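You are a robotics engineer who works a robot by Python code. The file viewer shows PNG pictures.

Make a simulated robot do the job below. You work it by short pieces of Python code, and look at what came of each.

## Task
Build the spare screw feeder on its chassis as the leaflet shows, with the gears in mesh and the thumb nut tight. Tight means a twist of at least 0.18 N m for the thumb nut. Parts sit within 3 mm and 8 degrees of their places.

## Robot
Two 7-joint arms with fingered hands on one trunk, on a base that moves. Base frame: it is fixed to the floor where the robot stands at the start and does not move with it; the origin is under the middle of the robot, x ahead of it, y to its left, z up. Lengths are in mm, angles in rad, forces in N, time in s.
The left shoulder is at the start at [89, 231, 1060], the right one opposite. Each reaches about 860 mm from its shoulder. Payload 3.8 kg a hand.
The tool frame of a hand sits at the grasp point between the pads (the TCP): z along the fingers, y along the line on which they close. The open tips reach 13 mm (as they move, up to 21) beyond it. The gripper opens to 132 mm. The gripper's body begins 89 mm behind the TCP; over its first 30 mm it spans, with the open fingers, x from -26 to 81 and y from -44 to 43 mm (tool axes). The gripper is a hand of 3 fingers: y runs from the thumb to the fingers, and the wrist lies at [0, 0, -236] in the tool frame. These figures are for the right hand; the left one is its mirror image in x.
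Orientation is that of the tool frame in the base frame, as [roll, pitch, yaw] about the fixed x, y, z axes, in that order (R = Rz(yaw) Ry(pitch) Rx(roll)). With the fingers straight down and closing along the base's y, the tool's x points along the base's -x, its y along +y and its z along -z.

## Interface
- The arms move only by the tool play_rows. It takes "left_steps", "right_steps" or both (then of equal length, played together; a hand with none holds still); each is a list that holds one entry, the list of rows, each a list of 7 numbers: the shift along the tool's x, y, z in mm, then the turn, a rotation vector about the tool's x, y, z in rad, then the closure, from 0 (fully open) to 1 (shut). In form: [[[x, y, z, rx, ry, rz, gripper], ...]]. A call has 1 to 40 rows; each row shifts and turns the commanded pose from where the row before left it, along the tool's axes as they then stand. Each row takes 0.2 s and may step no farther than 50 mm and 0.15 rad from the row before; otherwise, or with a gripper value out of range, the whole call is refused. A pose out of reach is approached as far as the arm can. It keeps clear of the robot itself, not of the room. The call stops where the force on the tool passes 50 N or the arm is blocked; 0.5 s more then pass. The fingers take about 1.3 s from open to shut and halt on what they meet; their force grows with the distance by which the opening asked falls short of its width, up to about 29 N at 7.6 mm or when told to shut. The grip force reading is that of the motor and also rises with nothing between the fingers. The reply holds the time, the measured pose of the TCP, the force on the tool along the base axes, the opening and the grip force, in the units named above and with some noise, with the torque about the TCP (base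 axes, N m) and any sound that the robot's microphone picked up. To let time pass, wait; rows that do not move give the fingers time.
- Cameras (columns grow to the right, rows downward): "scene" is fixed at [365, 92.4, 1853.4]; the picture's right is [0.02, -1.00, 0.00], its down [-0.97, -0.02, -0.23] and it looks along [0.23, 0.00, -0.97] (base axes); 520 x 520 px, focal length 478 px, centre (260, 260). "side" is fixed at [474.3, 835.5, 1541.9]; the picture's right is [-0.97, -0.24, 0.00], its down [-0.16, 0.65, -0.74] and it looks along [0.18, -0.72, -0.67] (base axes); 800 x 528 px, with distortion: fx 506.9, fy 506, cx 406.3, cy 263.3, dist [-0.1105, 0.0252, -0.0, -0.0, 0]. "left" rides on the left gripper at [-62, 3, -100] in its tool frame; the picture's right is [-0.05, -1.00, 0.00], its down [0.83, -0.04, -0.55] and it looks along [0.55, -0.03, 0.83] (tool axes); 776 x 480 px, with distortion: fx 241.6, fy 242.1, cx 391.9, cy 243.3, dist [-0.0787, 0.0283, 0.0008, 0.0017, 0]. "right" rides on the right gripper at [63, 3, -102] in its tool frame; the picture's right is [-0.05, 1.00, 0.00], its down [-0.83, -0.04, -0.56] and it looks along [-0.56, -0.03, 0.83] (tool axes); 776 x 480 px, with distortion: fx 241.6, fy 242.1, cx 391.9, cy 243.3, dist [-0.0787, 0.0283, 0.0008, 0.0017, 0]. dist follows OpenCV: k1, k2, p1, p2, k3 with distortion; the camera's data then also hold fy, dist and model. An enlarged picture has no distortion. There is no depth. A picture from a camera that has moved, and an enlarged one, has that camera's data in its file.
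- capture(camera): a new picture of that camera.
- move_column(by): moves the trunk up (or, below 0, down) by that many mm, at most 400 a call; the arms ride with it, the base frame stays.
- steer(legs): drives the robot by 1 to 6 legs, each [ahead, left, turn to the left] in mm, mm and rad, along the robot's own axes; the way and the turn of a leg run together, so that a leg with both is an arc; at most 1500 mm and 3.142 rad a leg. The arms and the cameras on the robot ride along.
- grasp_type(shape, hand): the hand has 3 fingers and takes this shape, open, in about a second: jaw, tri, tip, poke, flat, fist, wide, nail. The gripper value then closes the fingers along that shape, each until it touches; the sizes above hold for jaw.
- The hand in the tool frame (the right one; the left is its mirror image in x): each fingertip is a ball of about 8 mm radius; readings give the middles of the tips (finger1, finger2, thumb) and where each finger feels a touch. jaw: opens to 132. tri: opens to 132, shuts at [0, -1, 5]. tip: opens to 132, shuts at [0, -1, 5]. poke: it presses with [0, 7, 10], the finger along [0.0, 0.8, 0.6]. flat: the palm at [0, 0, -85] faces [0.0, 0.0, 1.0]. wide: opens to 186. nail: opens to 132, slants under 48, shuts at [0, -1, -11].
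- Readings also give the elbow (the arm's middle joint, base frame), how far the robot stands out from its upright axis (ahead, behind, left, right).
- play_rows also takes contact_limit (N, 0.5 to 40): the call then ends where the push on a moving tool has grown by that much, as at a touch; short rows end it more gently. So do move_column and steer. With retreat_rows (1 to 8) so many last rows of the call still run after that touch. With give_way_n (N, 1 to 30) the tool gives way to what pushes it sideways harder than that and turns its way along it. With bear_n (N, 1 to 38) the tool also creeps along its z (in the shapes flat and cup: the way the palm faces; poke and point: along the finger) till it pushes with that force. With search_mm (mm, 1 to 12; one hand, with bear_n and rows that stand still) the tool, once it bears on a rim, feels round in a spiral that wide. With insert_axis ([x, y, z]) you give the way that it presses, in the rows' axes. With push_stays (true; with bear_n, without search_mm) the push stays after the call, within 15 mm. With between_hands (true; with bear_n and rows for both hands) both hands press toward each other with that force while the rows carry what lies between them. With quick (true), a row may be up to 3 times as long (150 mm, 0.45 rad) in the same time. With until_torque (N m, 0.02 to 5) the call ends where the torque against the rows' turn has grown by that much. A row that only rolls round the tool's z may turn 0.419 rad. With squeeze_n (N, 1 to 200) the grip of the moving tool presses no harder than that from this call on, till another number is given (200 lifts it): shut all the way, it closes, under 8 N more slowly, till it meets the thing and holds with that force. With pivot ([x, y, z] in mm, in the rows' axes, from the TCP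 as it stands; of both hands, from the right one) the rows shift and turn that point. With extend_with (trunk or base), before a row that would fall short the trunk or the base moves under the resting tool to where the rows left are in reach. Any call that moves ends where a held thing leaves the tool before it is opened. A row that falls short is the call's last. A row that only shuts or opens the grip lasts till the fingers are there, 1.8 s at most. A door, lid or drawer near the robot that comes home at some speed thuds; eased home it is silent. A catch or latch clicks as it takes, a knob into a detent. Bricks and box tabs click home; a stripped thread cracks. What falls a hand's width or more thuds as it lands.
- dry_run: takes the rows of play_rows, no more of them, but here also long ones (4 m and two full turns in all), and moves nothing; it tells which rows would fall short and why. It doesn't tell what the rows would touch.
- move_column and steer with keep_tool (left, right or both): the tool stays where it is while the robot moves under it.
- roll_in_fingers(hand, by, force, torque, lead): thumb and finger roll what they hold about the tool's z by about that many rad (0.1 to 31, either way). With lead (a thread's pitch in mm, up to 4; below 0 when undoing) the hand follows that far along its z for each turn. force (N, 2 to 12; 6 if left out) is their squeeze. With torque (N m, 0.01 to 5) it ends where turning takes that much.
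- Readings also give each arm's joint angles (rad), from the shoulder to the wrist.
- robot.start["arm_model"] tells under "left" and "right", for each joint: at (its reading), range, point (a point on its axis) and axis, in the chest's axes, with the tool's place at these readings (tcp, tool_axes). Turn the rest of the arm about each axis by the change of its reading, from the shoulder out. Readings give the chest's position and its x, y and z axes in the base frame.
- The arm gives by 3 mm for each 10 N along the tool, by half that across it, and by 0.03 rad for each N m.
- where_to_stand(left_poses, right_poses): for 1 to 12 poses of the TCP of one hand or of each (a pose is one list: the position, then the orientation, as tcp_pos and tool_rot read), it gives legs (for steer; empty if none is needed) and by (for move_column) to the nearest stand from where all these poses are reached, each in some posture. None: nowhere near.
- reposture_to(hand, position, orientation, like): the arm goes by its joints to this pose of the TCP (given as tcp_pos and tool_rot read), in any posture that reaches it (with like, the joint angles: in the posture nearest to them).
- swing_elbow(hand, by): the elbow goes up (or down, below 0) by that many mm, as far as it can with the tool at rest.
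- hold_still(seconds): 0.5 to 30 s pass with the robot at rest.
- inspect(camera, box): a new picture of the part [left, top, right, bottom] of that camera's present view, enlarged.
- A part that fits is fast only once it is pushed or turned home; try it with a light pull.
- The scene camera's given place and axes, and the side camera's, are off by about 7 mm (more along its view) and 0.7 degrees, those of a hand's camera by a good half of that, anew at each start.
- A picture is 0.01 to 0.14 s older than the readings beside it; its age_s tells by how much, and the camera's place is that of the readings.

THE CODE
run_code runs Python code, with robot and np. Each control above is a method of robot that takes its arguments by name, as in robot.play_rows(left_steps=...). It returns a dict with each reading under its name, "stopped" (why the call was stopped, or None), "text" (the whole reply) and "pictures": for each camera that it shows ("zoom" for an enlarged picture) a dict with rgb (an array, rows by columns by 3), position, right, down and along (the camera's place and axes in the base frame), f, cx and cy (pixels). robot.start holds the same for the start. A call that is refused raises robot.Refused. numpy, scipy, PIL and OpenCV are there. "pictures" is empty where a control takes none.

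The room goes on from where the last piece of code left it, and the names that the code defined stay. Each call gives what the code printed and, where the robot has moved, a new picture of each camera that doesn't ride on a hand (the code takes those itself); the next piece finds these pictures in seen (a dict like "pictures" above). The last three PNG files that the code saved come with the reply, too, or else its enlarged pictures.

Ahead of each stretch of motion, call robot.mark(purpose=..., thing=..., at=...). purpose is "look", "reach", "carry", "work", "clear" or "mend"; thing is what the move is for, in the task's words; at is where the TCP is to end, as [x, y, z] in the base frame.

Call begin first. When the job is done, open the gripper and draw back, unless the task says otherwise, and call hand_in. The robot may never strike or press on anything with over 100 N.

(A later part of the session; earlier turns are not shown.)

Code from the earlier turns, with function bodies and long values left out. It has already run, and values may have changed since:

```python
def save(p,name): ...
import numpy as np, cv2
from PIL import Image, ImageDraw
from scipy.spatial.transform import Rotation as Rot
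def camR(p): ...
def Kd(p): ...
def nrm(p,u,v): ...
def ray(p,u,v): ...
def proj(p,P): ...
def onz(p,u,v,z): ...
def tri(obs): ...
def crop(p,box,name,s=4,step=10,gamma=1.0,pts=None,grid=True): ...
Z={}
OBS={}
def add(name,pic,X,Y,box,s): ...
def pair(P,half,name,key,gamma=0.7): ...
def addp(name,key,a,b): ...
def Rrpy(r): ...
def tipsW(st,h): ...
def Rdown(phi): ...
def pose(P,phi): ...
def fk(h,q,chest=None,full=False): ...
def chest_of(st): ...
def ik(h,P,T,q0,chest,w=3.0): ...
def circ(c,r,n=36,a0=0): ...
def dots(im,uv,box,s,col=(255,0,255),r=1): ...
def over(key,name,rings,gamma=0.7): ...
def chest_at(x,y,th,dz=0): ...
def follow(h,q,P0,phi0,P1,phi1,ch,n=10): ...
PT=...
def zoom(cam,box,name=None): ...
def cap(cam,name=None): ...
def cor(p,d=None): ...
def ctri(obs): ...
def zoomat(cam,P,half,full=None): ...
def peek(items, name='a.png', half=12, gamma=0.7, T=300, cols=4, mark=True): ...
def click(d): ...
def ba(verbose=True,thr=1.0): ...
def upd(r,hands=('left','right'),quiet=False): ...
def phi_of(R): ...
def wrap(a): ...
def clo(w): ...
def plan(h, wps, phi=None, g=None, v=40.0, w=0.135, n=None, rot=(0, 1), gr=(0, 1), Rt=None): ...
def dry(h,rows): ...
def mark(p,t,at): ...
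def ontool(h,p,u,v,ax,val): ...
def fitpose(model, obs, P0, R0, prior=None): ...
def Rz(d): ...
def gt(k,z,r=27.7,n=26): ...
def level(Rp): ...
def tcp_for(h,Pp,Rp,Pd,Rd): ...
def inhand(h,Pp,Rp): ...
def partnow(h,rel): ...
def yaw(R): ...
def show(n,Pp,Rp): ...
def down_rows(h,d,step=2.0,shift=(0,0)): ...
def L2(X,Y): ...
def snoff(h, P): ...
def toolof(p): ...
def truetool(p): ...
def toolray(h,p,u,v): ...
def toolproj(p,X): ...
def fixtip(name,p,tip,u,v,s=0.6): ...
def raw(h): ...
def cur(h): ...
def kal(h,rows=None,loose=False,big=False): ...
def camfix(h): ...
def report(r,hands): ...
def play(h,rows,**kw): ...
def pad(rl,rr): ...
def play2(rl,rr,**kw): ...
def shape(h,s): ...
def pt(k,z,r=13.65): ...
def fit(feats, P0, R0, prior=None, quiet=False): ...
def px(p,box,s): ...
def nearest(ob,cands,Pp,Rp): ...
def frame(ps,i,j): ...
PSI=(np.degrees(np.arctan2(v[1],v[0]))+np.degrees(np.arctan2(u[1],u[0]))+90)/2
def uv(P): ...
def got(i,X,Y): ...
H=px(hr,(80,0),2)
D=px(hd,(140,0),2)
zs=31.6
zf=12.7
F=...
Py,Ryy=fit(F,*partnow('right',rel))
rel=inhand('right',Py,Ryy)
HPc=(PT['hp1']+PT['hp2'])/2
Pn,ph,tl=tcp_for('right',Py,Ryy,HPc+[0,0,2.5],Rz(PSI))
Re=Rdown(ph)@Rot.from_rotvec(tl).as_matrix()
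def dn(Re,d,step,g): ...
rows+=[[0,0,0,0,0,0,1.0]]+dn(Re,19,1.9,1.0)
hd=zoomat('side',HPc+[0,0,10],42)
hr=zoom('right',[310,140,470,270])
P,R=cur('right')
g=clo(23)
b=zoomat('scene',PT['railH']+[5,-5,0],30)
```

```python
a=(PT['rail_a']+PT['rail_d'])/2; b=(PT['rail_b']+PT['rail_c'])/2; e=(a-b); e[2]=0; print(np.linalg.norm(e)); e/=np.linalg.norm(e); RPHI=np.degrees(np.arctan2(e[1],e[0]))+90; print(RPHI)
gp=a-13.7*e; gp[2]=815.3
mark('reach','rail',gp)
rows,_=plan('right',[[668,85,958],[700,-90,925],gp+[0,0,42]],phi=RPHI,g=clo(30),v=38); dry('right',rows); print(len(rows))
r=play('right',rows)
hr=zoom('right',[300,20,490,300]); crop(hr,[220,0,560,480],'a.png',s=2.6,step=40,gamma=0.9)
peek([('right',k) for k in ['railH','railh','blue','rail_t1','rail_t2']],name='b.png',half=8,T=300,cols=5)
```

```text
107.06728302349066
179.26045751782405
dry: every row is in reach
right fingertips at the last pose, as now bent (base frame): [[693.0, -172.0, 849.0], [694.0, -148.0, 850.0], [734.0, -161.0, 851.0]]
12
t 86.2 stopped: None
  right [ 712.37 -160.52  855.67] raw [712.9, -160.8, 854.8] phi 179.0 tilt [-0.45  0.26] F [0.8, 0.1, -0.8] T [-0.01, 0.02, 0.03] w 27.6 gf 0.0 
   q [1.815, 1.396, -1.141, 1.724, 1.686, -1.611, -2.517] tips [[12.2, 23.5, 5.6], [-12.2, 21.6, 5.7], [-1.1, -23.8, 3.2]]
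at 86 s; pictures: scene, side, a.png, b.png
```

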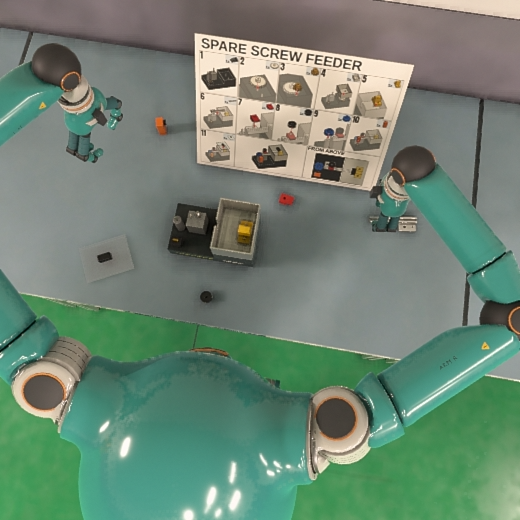

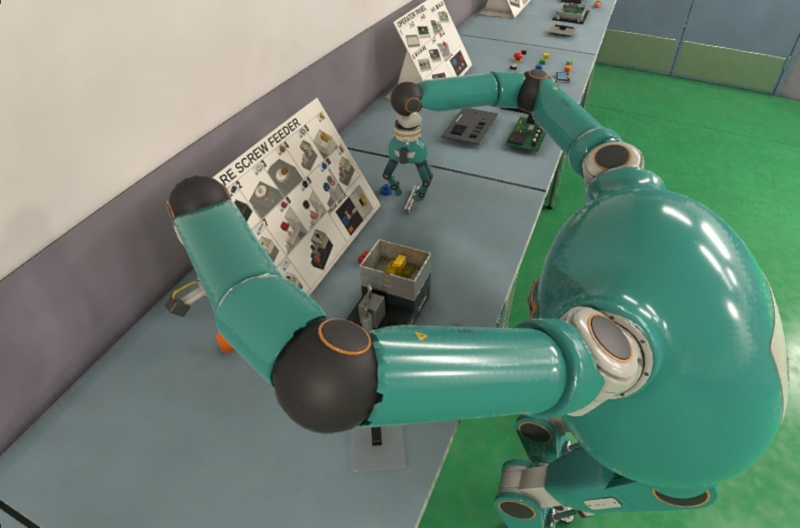

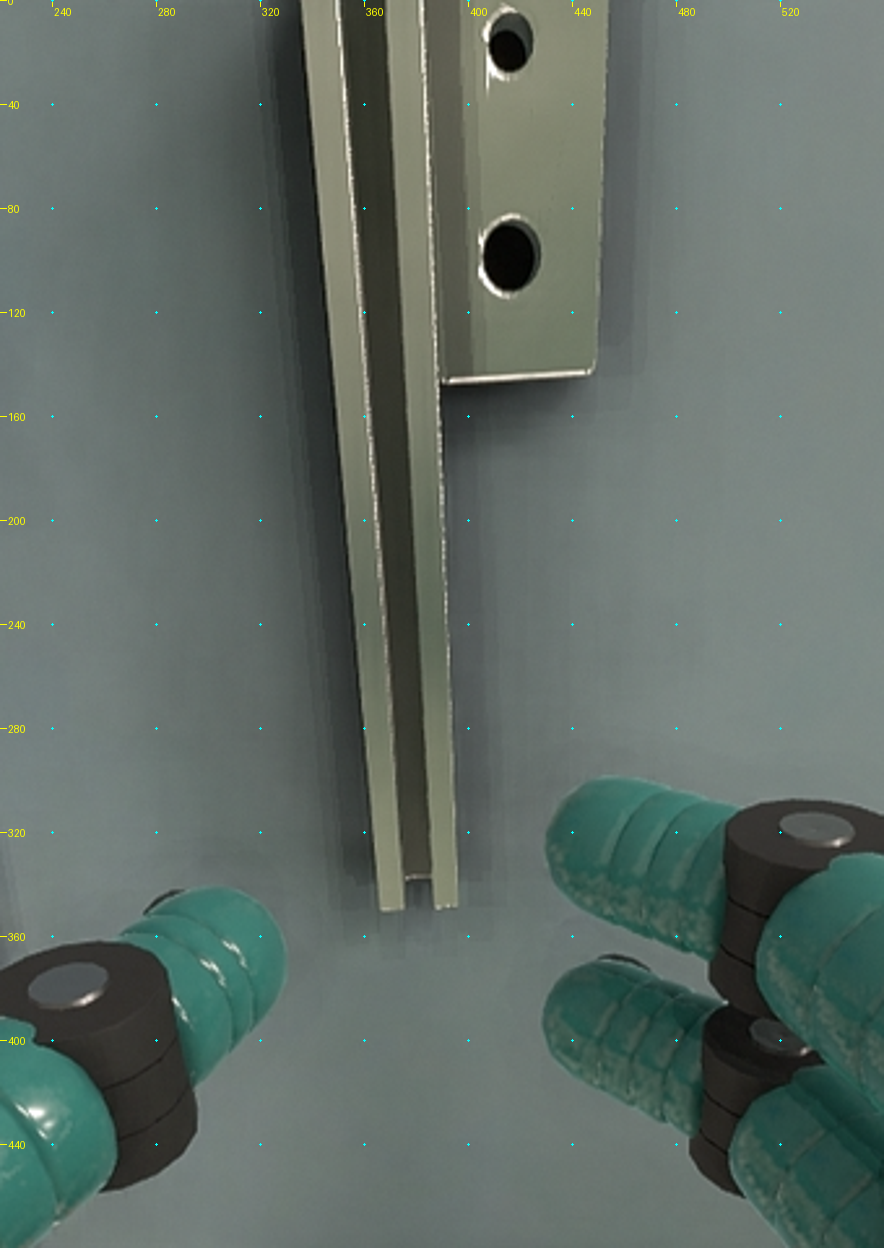

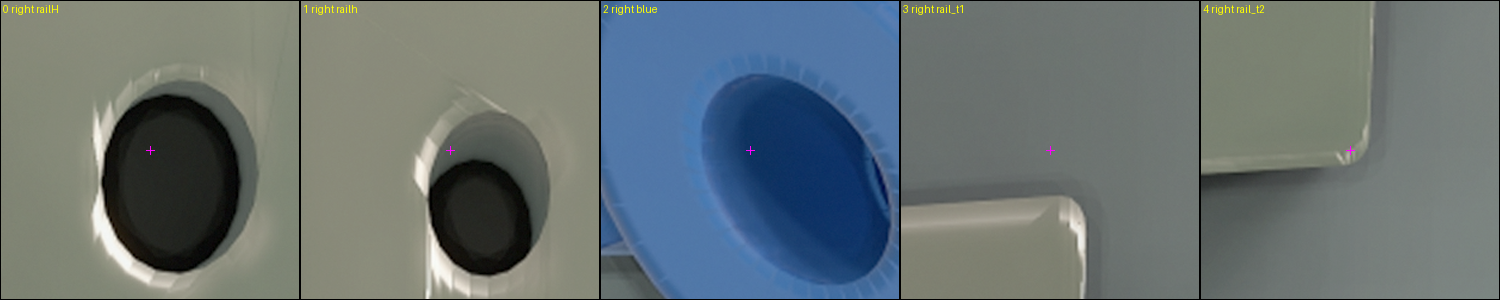

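```python
click({0:(180,176),1:(490,187),2:(797,179),3:(1088,195),4:(1368,164)})
H=px(hr,(220,0),2.6); OBS['rail_a'].append(H(381,912)); OBS['rail_d'].append(H(458,907)); ba(); P,R=camfix('right'); print(P)
a=(PT['rail_a']+PT['rail_d'])/2; b=(PT['rail_b']+PT['rail_c'])/2
# direction from the long outer edges seen by the hand camera
E=[onz(cor(hr),*H(*q)[1:],814.2) for q in [(302,0),(381,912),(424,0),(458,907)]]
e=(E[1]-E[0]+E[3]-E[2]); e/=np.linalg.norm(e); RPHI=np.degrees(np.arctan2(e[1],e[0]))+90; print(RPHI,np.linalg.norm(E[1]-E[3]))
# rail frame: origin at the bottom of the stud hole, x toward the tab side (final +V), y toward the tab end (final -U)
Rr=Rz(RPHI); Pr=PT['railH']-[0,0,8.4]
for k in ['railh','rail_a','rail_d','rail_b','rail_c','rail_t1','rail_t2']: print(k,Rr.T@(PT[k]-Pr))
gp=a-13.7*e; gp[2]=815.3; print(gp)
rows,_=plan('right',[gp],phi=RPHI,g=clo(22),v=13); r=play('right',rows)
r=play('right',[[0,0,0,0,0,0,1.0]]*3,squeeze_n=18)
hr=zoom('right',[300,5,490,300]); crop(hr,[220,0,560,480],'a.png',s=2.2,step=40,gamma=0.9)
```

```text
scene [ 2.01 -0.85  0.31 -0.57 -6.5   5.25]
side [ 2.64 -2.14  3.57  0.64  0.03  4.1 ]
left [ -0.4   -0.1  -12.01   0.12   3.29   3.86]
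right [ 0.6  -0.45  5.72  2.99  1.41 -0.97]
rms 0.18 big: []
stop noise max [1.11 0.75 0.76 1.41 1.62 1.18]
[ 712.33 -160.79  856.06]
179.1395935681732 11.76314787967243
railh [-0.07 18.16  8.31]
rail_a [-20.7  -79.87  14.36]
rail_d [ -8.88 -79.91  14.17]
rail_b [-20.89  27.44  13.55]
rail_c [-9.03 26.94 14.21]
rail_t1 [ 9.96 24.95  8.36]
rail_t2 [ 10.14 -12.12   8.36]
[ 712.76 -160.61  815.3 ]
t 87.7 stopped: None
  right [ 713.   -160.55  815.44] raw [713.7, -160.2, 816.4] phi 179.5 tilt [0.11 0.15] F [0.5, -0.4, 1.0] T [0.04, 0.02, 0.01] w 22.7 gf 0.0 
   q [1.74, 1.381, -1.157, 1.742, 1.63, -1.529, -2.513] tips [[12.0, 18.8, 5.1], [-11.8, 19.4, 5.7], [-0.1, -20.1, 4.6]]
  > right_touch: [-, [-10.1, 18.5, 14.6], -]
t 89.0 stopped: None
  right [ 713.   -160.55  815.44] raw [713.6, -160.2, 816.1] phi 179.5 tilt [0.02 0.22] F [-0.2, 1.2, 0.7] T [0.01, 0.05, 0.01] w 7.3 gf 18.2 
   q [1.74, 1.381, -1.157, 1.742, 1.63, -1.529, -2.513] tips [[11.2, 11.6, 5.2], [-12.2, 11.0, 5.0], [-0.3, -11.8, 3.9]]
  > left_mean force: [0.06, 0.07, -0.21]
  > right_mean force: [-0.28, 0.09, 1.05]
  > right_touch: [[12.2, 5.4, 4.5], [-10.2, 5.9, 5.9], [-0.1, -6.0, 4.2]]
at 89 s; pictures: scene, side, a.png
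```

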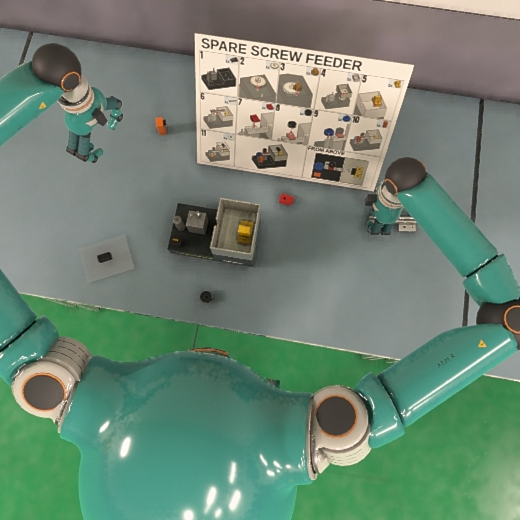

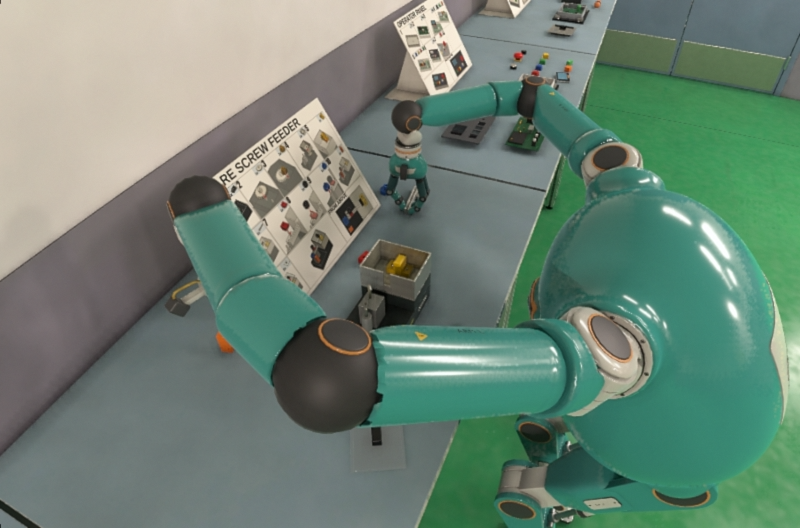

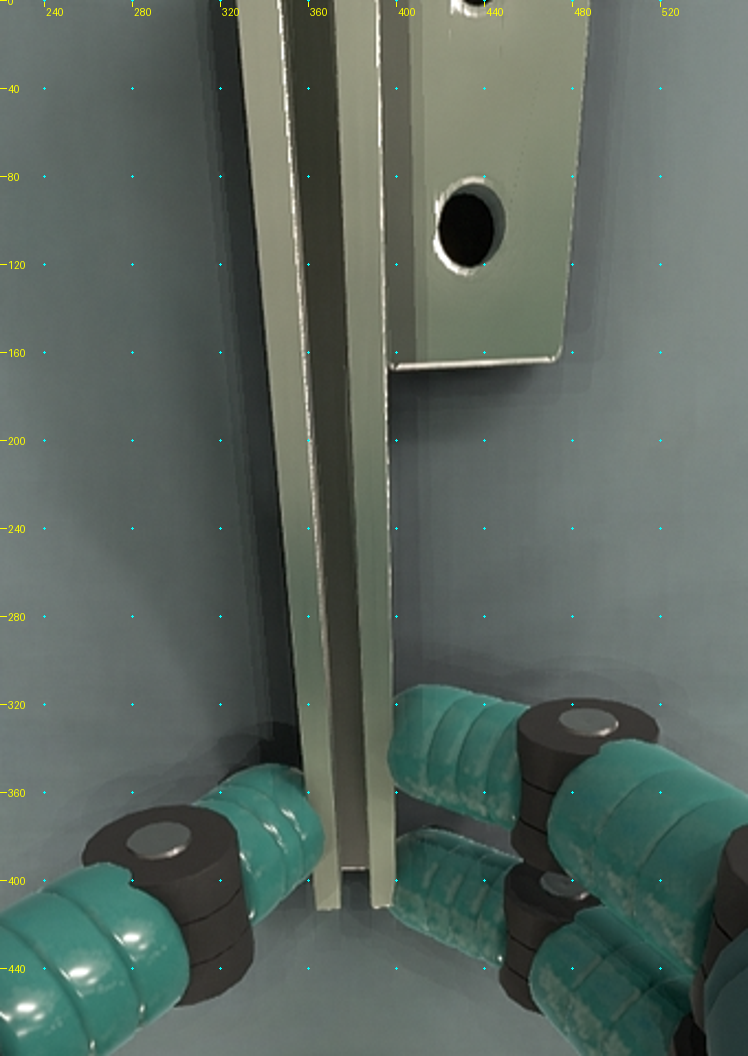

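```python
rel=inhand('right',Pr,Rr); print(rel[0])
STUD=PT['stud'].copy(); d=PT['dowel']-STUD; print(np.degrees(np.arctan2(d[1],d[0])),PSI+90)
Pn,ph,tl=tcp_for('right',Pr,Rr,STUD+[0,0,14],Rz(PSI)); print(Pn,ph,uv(Pn))
mark('carry','rail',Pn-[0,0,46])
r=play('right',[[0,0,-3,0,0,0,1.0],[0,0,-7,0,0,0,1.0],[0,0,-10,0,0,0,1.0]])
hr=zoom('right',[300,5,490,300]); crop(hr,[220,0,560,480],'a.png',s=2.2,step=40,gamma=0.9)
Pq,Rq=partnow('right',rel); hd=zoomat('side',Pq+Rq@[-10,-25,5],60); crop(hd,[200,60,600,460],'b.png',s=2.2,step=40,gamma=0.8,pts=proj(cor(hd),np.array([[0,0,8.4],[0,18.2,8.4],[10,25,8.4],[-20.8,27.3,14.2],[-20.8,-79.9,14.2]])@Rq.T+Pq));
```

```text
[66.23 15.41 14.92]
81.25568983503973 80.8476740672153
[663.28 166.95 949.1 ] -8.827322525320136 [-16.15  -0.06 949.1 ]
t 90.1 stopped: None
  right [ 713.13 -160.32  835.08] raw [713.3, -159.4, 834.3] phi 179.4 tilt [0.2  0.02] F [-0.3, 0.8, -1.3] T [0.07, 0.0, 0.0] w 6.8 gf 18.3 
   q [1.768, 1.389, -1.138, 1.744, 1.648, -1.571, -2.512] tips [[11.9, 11.8, 4.4], [-12.2, 11.0, 5.0], [-0.3, -11.8, 3.9]]
  > right_touch: [[11.2, 6.0, 5.3], [-10.7, 6.1, 5.6], [-0.8, -6.0, 3.8]]
at 90 s; pictures: scene, side, a.png, b.png
```

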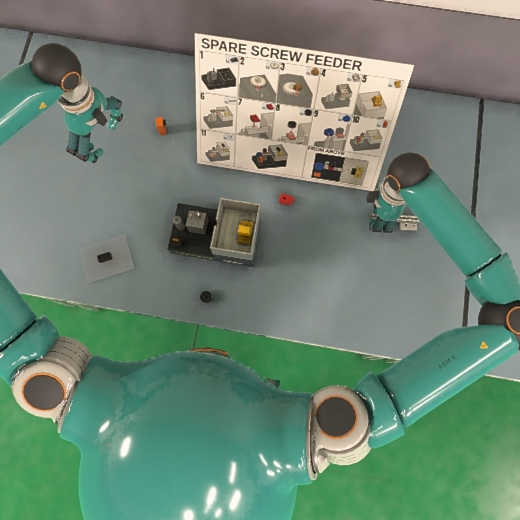

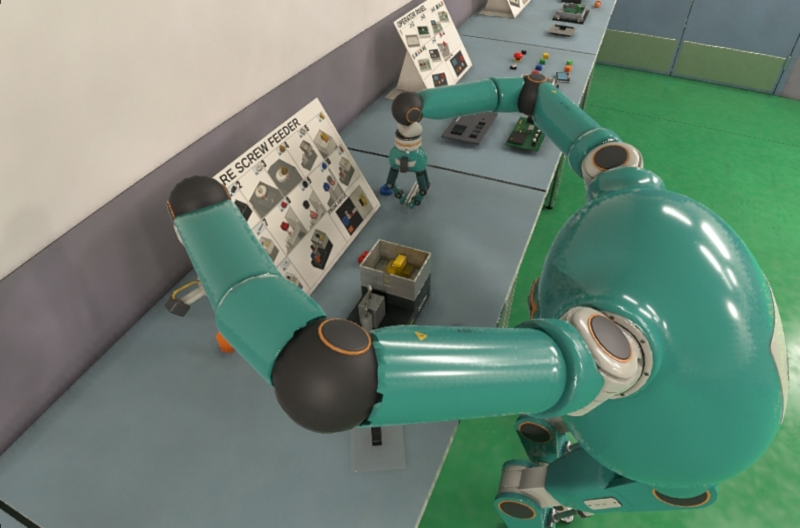

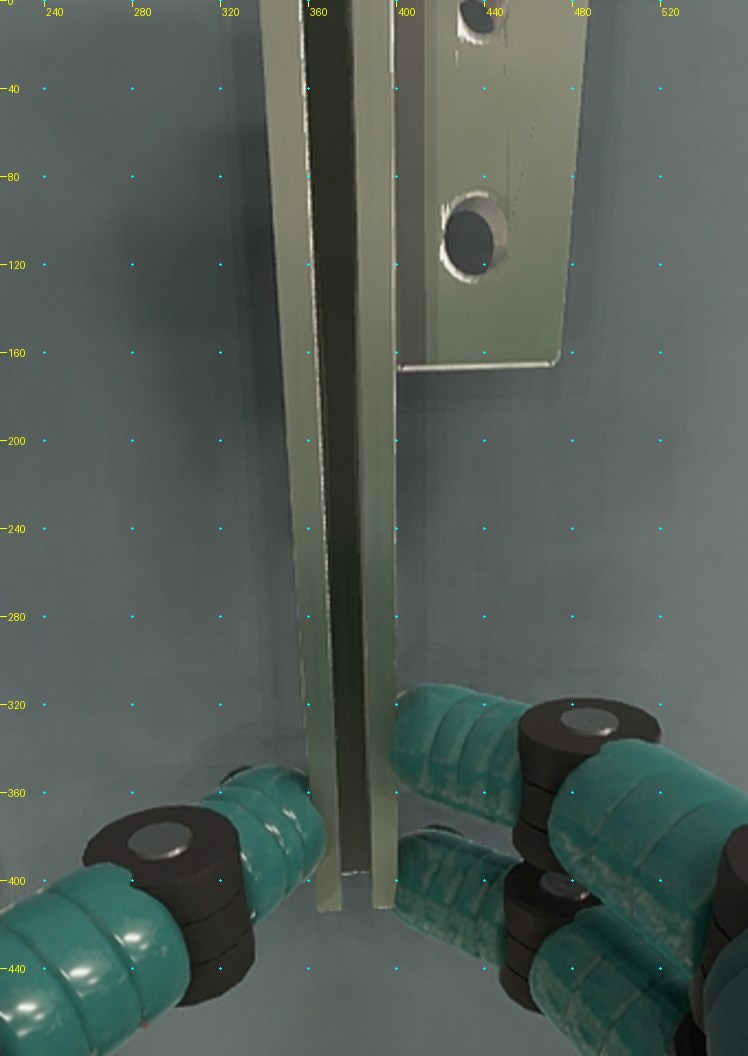

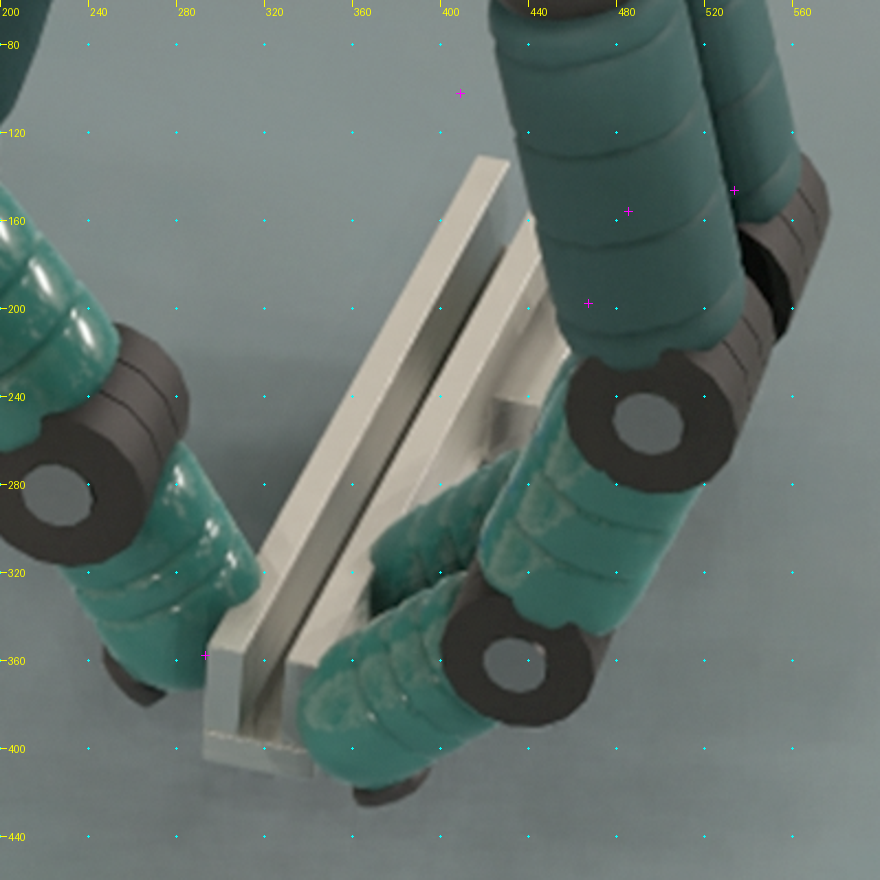

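```python
def railfit(hr,hd,Hp,Dp,P0,R0):
    F=[('p',m,(hr,*q)) for m,q in Hp]+[('p',m,(hd,*q)) for m,q in Dp]
    return fit(F,P0,R0)
h0=hr
r=robot.hold_still(seconds=1.5); upd(r,quiet=True); report(r,('right',))
hr=zoom('right',[300,5,490,300]); hd2=zoomat('side',Pq+Rq@[-10,-25,5],60)
im=Image.new('RGB',(1320,880))
im.paste(crop(hr,[320,0,520,420],None,s=2.1,step=40,gamma=0.9),(0,0)); im.paste(crop(hd2,[200,60,600,460],None,s=2.2,step=40,gamma=0.8),(440,0)); im.save('a.png')
a=cv2.cvtColor(h0['rgb'],cv2.COLOR_RGB2GRAY).astype(np.float32); b=cv2.cvtColor(hr['rgb'],cv2.COLOR_RGB2GRAY).astype(np.float32)
print(cv2.phaseCorrelate(a[0:180,340:500].copy(),b[0:180,340:500].copy()))
a=cv2.cvtColor(hd['rgb'],cv2.COLOR_RGB2GRAY).astype(np.float32); b=cv2.cvtColor(hd2['rgb'],cv2.COLOR_RGB2GRAY).astype(np.float32)
res=cv2.matchTemplate(b,a[122:160,400:434],cv2.TM_CCOEFF_NORMED); print(np.unravel_index(res.argmax(),res.shape),(122,400))
```

```text
t 91.6 stopped: None
  right [ 713.13 -160.32  835.08] raw [713.3, -159.4, 834.0] phi 179.4 tilt [0.2  0.02] F [0.3, 0.8, -1.4] T [0.06, 0.0, -0.03] w 6.8 gf 17.9 
   q [1.768, 1.388, -1.138, 1.744, 1.648, -1.569, -2.512] tips [[11.9, 11.8, 4.4], [-12.2, 11.0, 5.0], [-0.3, -11.8, 3.9]]
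  > left_mean force: [0.15, 0.08, 0.16]
  > right_mean force: [0.06, 0.04, -1.42]
  > right_touch: [[12.1, 6.4, 5.0], [-11.0, 5.5, 5.8], [0.8, -6.2, 4.3]]
((-0.5851629394033182, 0.021310282996381602), 0.9359257404009501)
(np.int64(119), np.int64(399)) (122, 400)
at 92 s; pictures: scene, side, a.png
```

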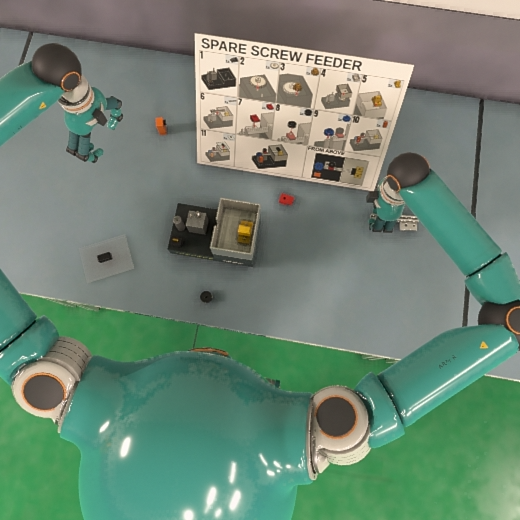

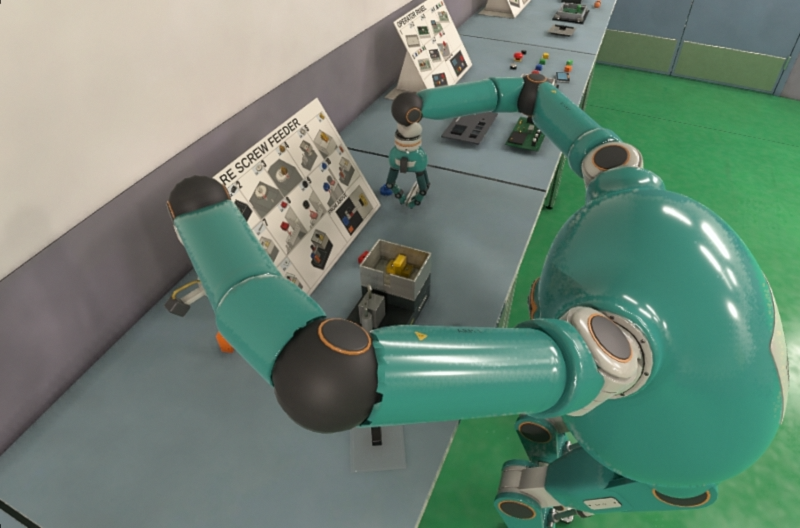

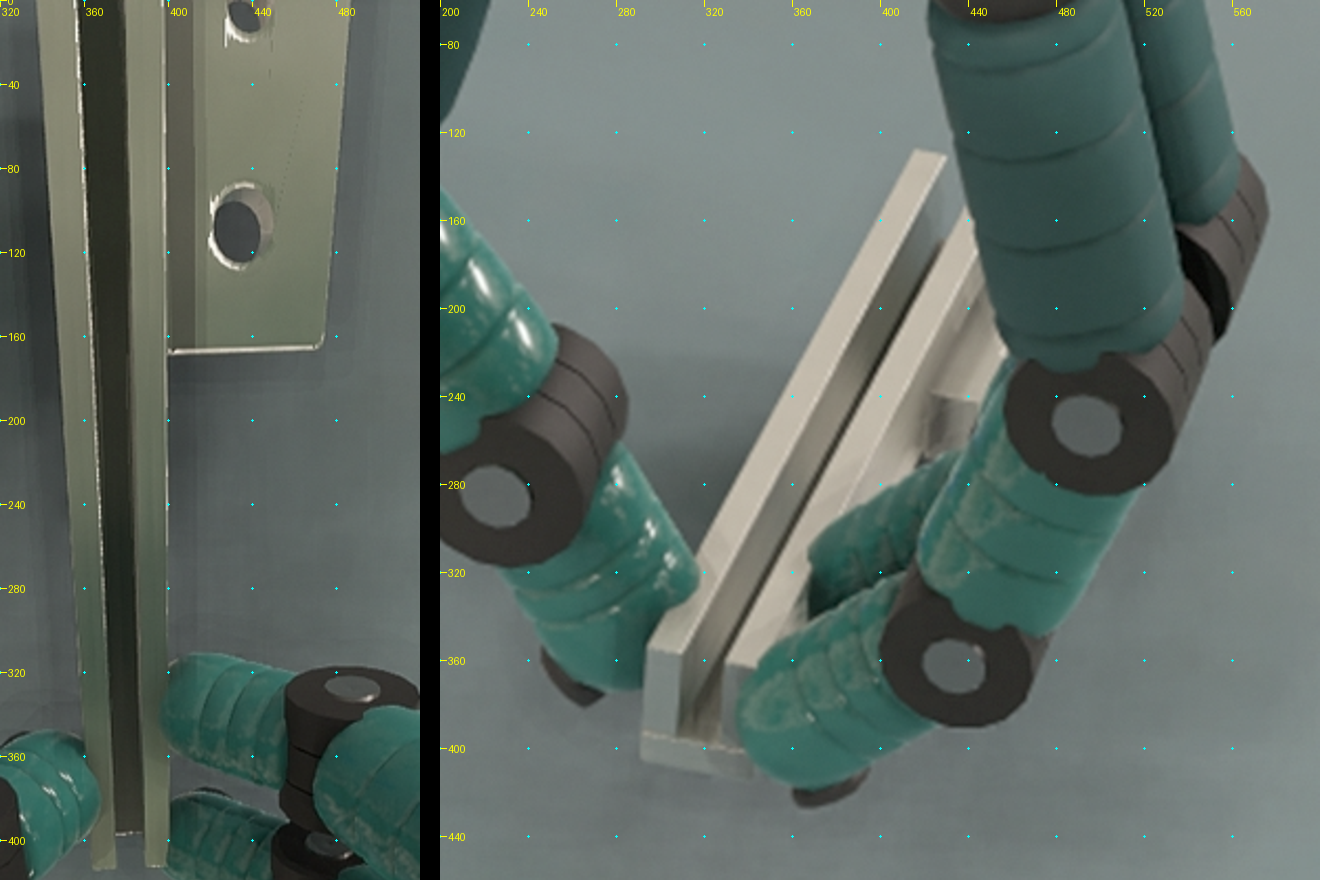

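```python
H=px(hr,(320,0),2.1); D=lambda X,Y:(hd2,200+(X-440)/2.2,60+Y/2.2)
RA=[-20.8,-79.9,14.2]; RD=[-8.9,-79.9,14.2]; RB=[-20.8,27.3,14.2]; RC=[-8.9,27.3,14.2]; RT1=[10.05,25,8.4]; RT2=[10.05,-12.1,8.4]
F=[('p',[0,0,8.4],H(242,225)),('p',[0,18.2,8.4],H(247,13)),('p',RT2,H(323,348)),('p',RA,H(93,868)),('p',RD,H(167,865)),('p',RB,D(917,149)),('p',RA,D(647,648)),('p',[-20.8,-79.9,0],D(641,757))]
Pq,Rq=fit(F,*partnow('right',rel)); show('rail',Pq,Rq); rel=inhand('right',Pq,Rq)
Pn,ph,tl=tcp_for('right',Pq,Rq,STUD+[0,0,14],Rz(PSI+0.2)); print(Pn,ph,np.degrees(tl),uv(Pn))
P,R=cur('right')
rows,_=plan('right',[P+[-6,10,65],[680,-20,968],[665,130,972],Pn],phi=(ph,-188),Rt=tl,v=26,w=0.13,rot=(0.03,0.92)); dry('right',rows); print(len(rows))
```

```text
errs [0.15 1.12 0.11 0.24 0.71 0.31 0.49 1.15] sd [0.14 0.08 0.27 0.15 0.75 0.13]
rail [ 697.45 -226.06  813.01] tilt [-4.64 -3.87] yaw 177.8
[663.49 165.5  950.16] -7.608037492731052 [-4.41  3.91 -0.15] [-14.75   0.38 950.16]
dry: every row is in reach
right fingertips at the last pose, as now bent (base frame): [[677.0, 176.0, 945.0], [673.0, 152.0, 944.0], [652.0, 167.0, 944.0]]
34
at 92 s; pictures: scene, side
```

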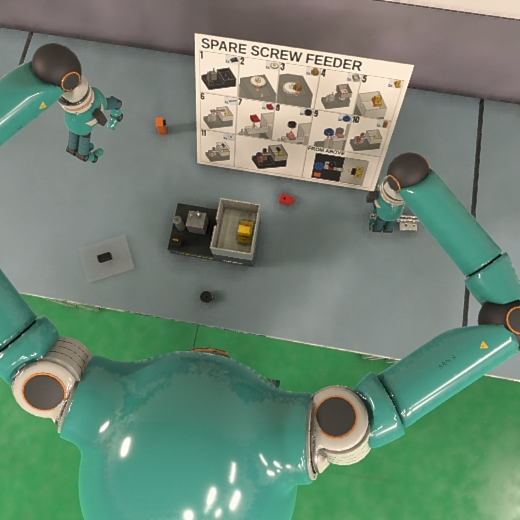

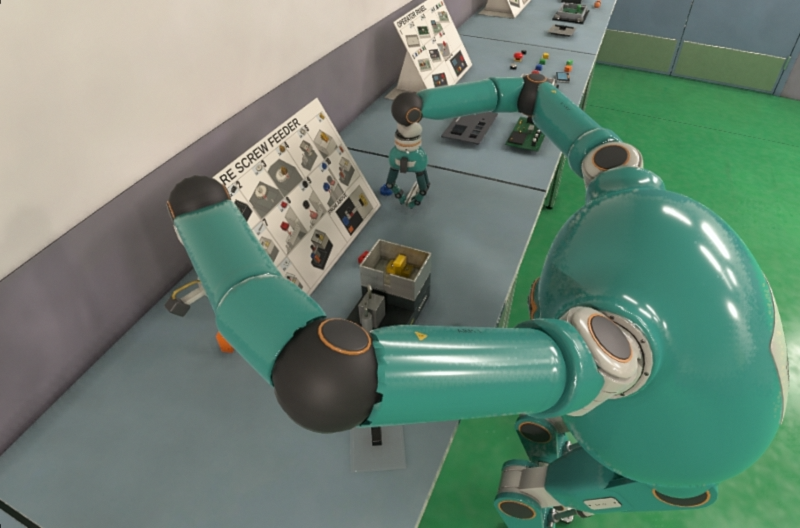

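```python
r=play('right',rows)
hr=zoom('right',[320,2,480,290]); crop(hr,[260,0,520,480],'a.png',s=2.6,step=40,gamma=0.9)
Pq,Rq=partnow('right',rel); show('rail',Pq,Rq)
hd=zoomat('side',Pq+Rq@[-8,-12,-12],56); crop(hd,[200,0,620,525],'b.png',s=2.2,step=40,gamma=0.8)
peek([('right',k) for k in ['HH0','HH1','HH2','HH3','sl1','sl2','k_fl','k_bl','tab','red']],name='c.png',half=8,T=250,cols=5)
```

```text
t 98.8 stopped: None
  right [664.02 166.05 948.96] raw [663.7, 166.8, 948.7] phi -7.9 tilt [4.89 3.04] F [-0.9, -0.1, -2.3] T [-0.06, 0.06, 0.0] w 7.3 gf 18.7 
   q [2.358, 0.808, -1.332, 1.857, 1.857, -1.522, 1.555] tips [[12.3, 10.9, 5.0], [-12.2, 11.0, 5.0], [-0.3, -11.8, 3.9]]
  > right_touch: [[12.4, 5.9, 4.4], [-10.7, 6.1, 5.2], [-0.1, -6.7, 3.9]]
rail [689.48 230.34 932.47] tilt [-0.    0.23] yaw -9.2
out of view right tab
at 99 s; pictures: scene, side, a.png, b.png, c.png
```

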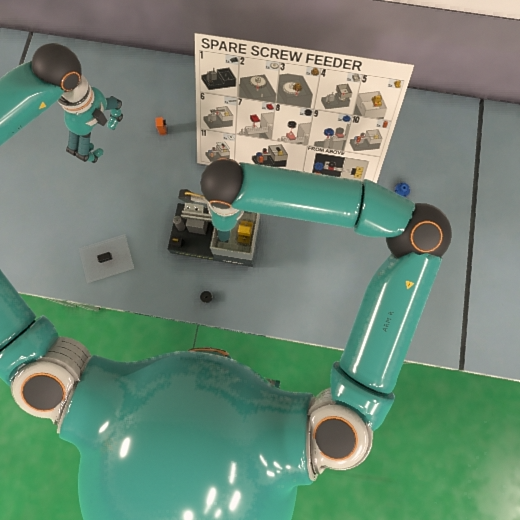

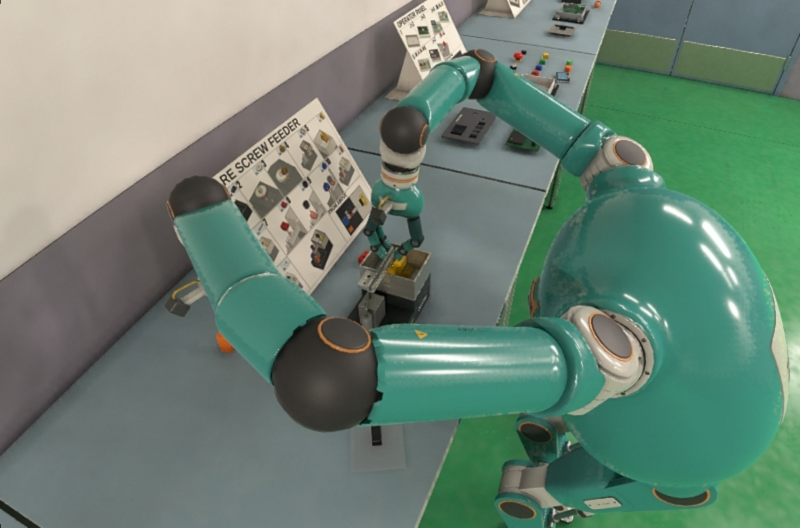

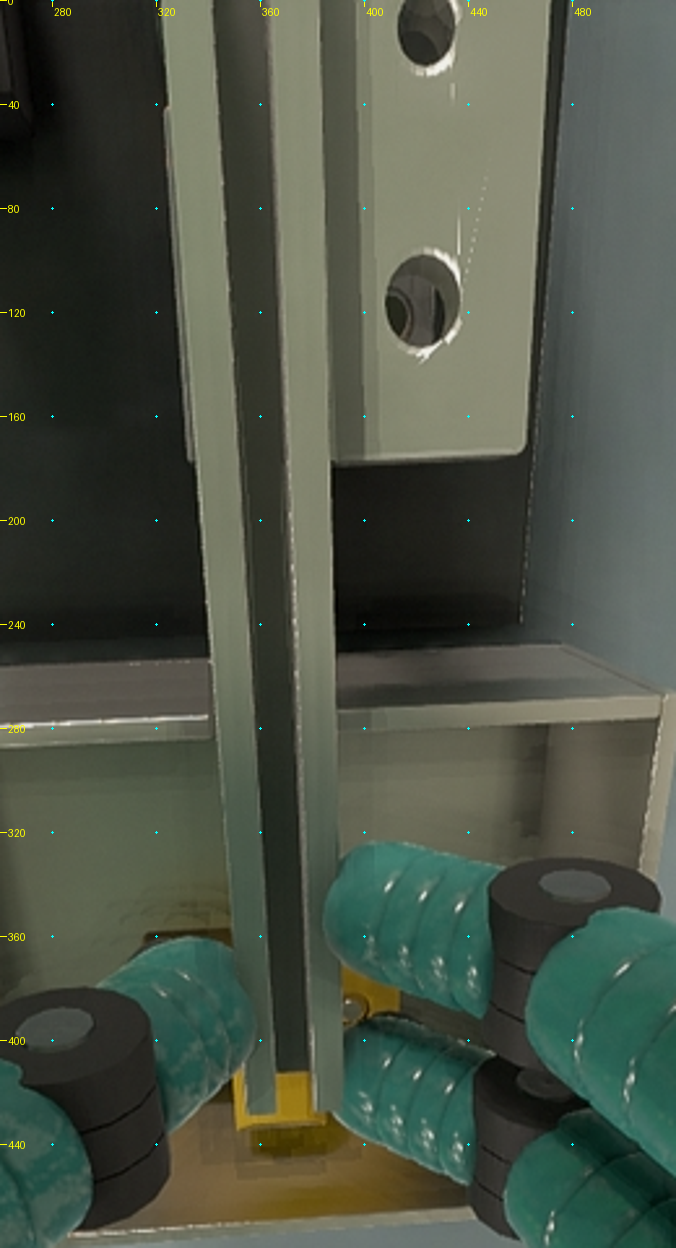

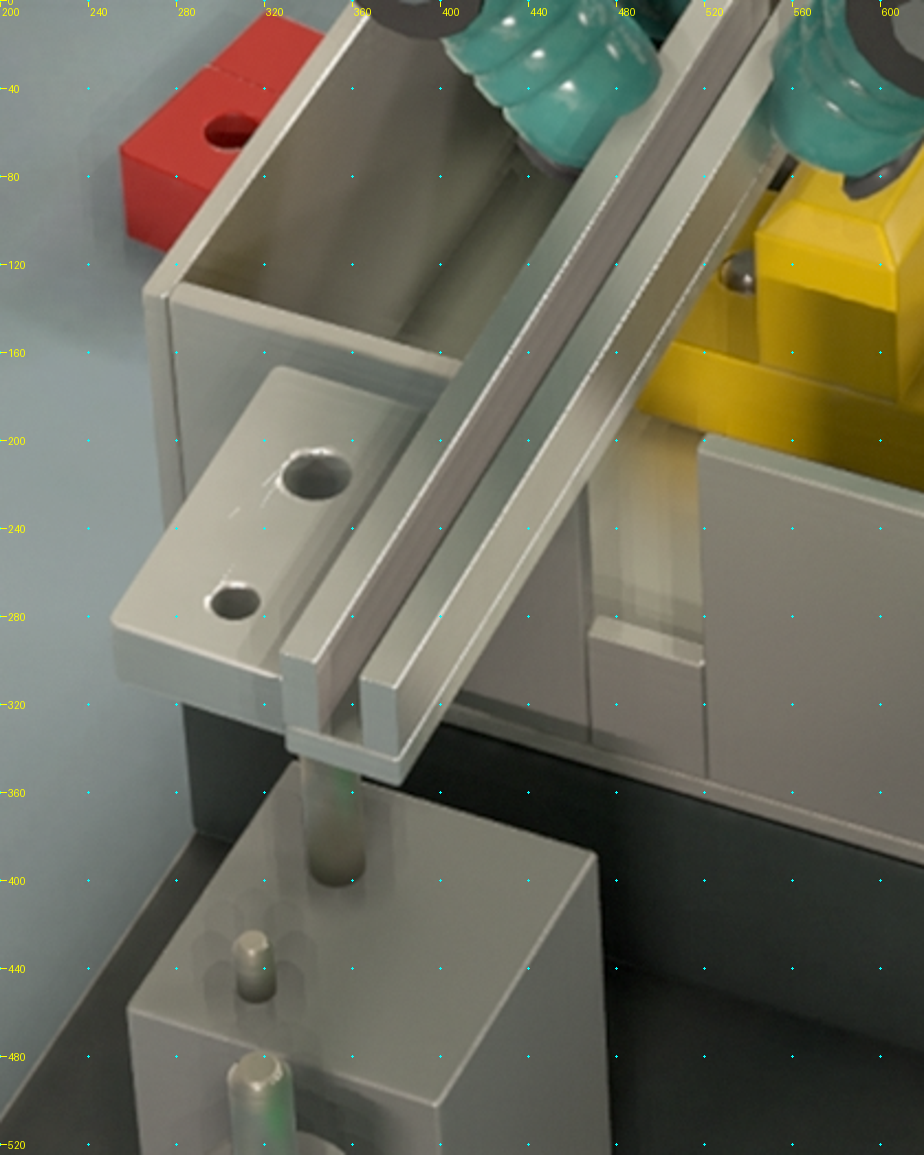

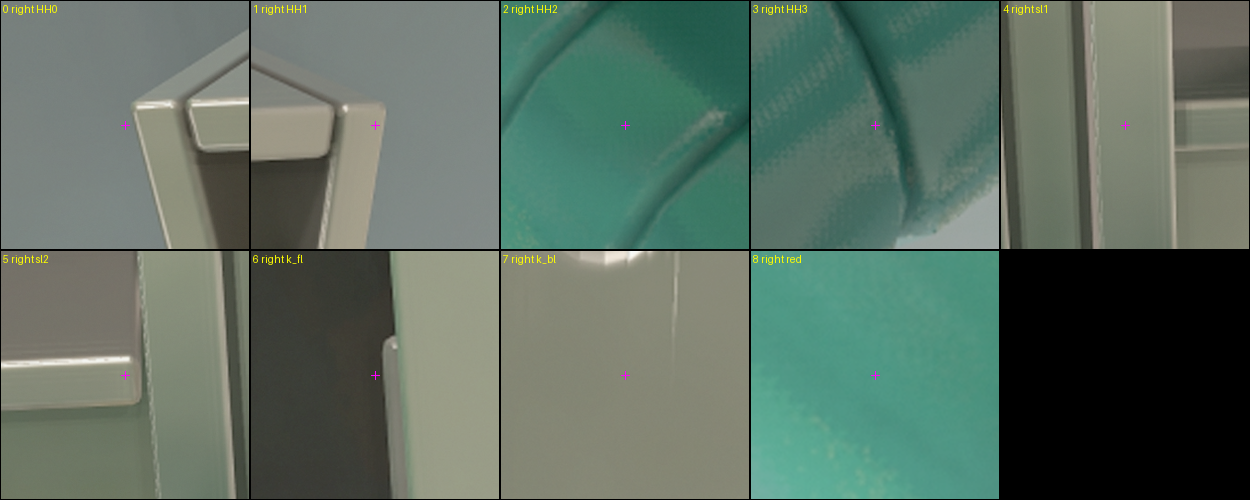

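```python
click({0:(131,101),1:(386,102),5:(141,356),6:(383,336)})
H=px(hr,(260,0),2.6); D=px(hd,(200,0),2.2)
OBS['dowel'].append(D(252,941)); OBS['post'].append(D(259,1067)); OBS['k_fl'].append(D(438,1106)); OBS['k_fr'].append(D(597,855)); OBS['HH1'].append(D(143,293)); OBS['sl2'].append(D(699,449))
ba(); camfix('right')
F=[('p',[0,0,8.3],H(423,301)),('p',[0,18.2,8.3],H(427,30)),('p',RT2,H(526,455)),('p',RA,H(247,1113)),('p',RD,H(343,1111)),
('p',[0,0,8.3],D(316,474)),('p',[0,18.2,8.3],D(234,601)),('p',RT1,D(110,621)),('p',RT2,D(274,365)),('p',RC,D(283,651)),('p',RB,D(396,689)),('p',[-20.8,27.3,0.2],D(402,785)),('p',[-8.9,27.3,0.2],D(287,747)),('l',(RA,RB),D(700,198))]
Pq,Rq=fit(F,Pq,Rq); show('rail',Pq,Rq); rel=inhand('right',Pq,Rq)
STUD=PT['stud'].copy(); print(STUD, uv(STUD),uv(PT['dowel']),uv(PT['sl1']),uv(PT['sl2']))
# stud foot from the side view, to see that the stud stands upright
print(uv(onz(cor(hd),*D(337,866)[1:],888)))
Pn,ph,tl=tcp_for('right',Pq,Rq,STUD+[0,0,2.5],Rz(PSI+0.1)); print(Pn,ph,np.degrees(tl),uv(Pn))
```

```text
scene [ 2.05 -1.04  0.44 -0.62 -6.61  5.11]
side [ 2.61 -2.2   3.65  0.54 -0.08  3.97]
left [ -0.44  -0.15 -12.05   0.08   3.34   3.75]
right [ 0.55 -0.34  5.84  2.93  1.64 -1.04]
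rms 0.18 big: []
stop noise max [1.04 0.82 0.81 1.42 1.61 1.15]
 errs [0.24 0.39 0.14 0.3  0.38 0.29 0.24 0.26 0.43 0.45 0.26 0.45 0.6  0.06] sd [0.09 0.1  0.13 0.17 0.39 0.09]
rail [688.56 228.57 932.12] tilt [-1.51  1.74] yaw -8.3
[688.77 230.04 919.91] [-82.49  15.07 919.91] [-100.62   14.99  894.79] [-42.45   6.87 917.7 ] [-42.48  -6.69 918.01]
[-82.48  15.27 888.  ]
[663.59 165.8  938.29] -8.71532854124354 [-2.59  5.16 -0.12] [-15.05   0.43 938.29]
at 99 s; pictures: none, as the robot has not moved
```

```python
rows,_=plan('right',[Pn],phi=ph,Rt=tl,v=4); r=play('right',rows)
Pq,Rq=partnow('right',rel); show('rail',Pq,Rq)
hr=zoom('right',[320,2,480,290]); hd=zoomat('side',Pq+Rq@[-8,-12,-4],50)
MP=np.array([[0,0,8.3],[0,18.2,8.3],RT1,RT2,RA,RB,RC,RD,[-20.8,27.3,0.2]])
crop(hr,[260,0,520,480],'a.png',s=2.6,step=40,gamma=0.9); crop(hd,[200,0,620,525],'b.png',s=2.2,step=40,gamma=0.8,pts=proj(cor(hd),MP@Rq.T+Pq))
peek([('right',k) for k in ['HH0','HH1','sl2','k_fl','stud']],name='c.png',half=8,T=250,cols=5)
```

```text
t 99.9 stopped: None
  right [663.35 165.9  938.11] raw [661.8, 166.1, 937.0] phi -8.4 tilt [3.42 4.8 ] F [-0.7, -0.6, -2.0] T [-0.09, 0.0, -0.01] w 7.3 gf 18.3 
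   q [2.349, 0.82, -1.349, 1.857, 1.874, -1.482, 1.548] tips [[12.3, 10.9, 5.0], [-12.2, 11.0, 5.0], [-0.3, -11.8, 3.9]]
  > right_touch: [[12.4, 5.6, 4.8], [-11.1, 5.7, 4.9], [-0.4, -5.7, 4.2]]
rail [688.18 230.31 922.36] tilt [-0.12 -0.07] yaw -8.7
at 100 s; pictures: scene, side, a.png, b.png, c.png
```

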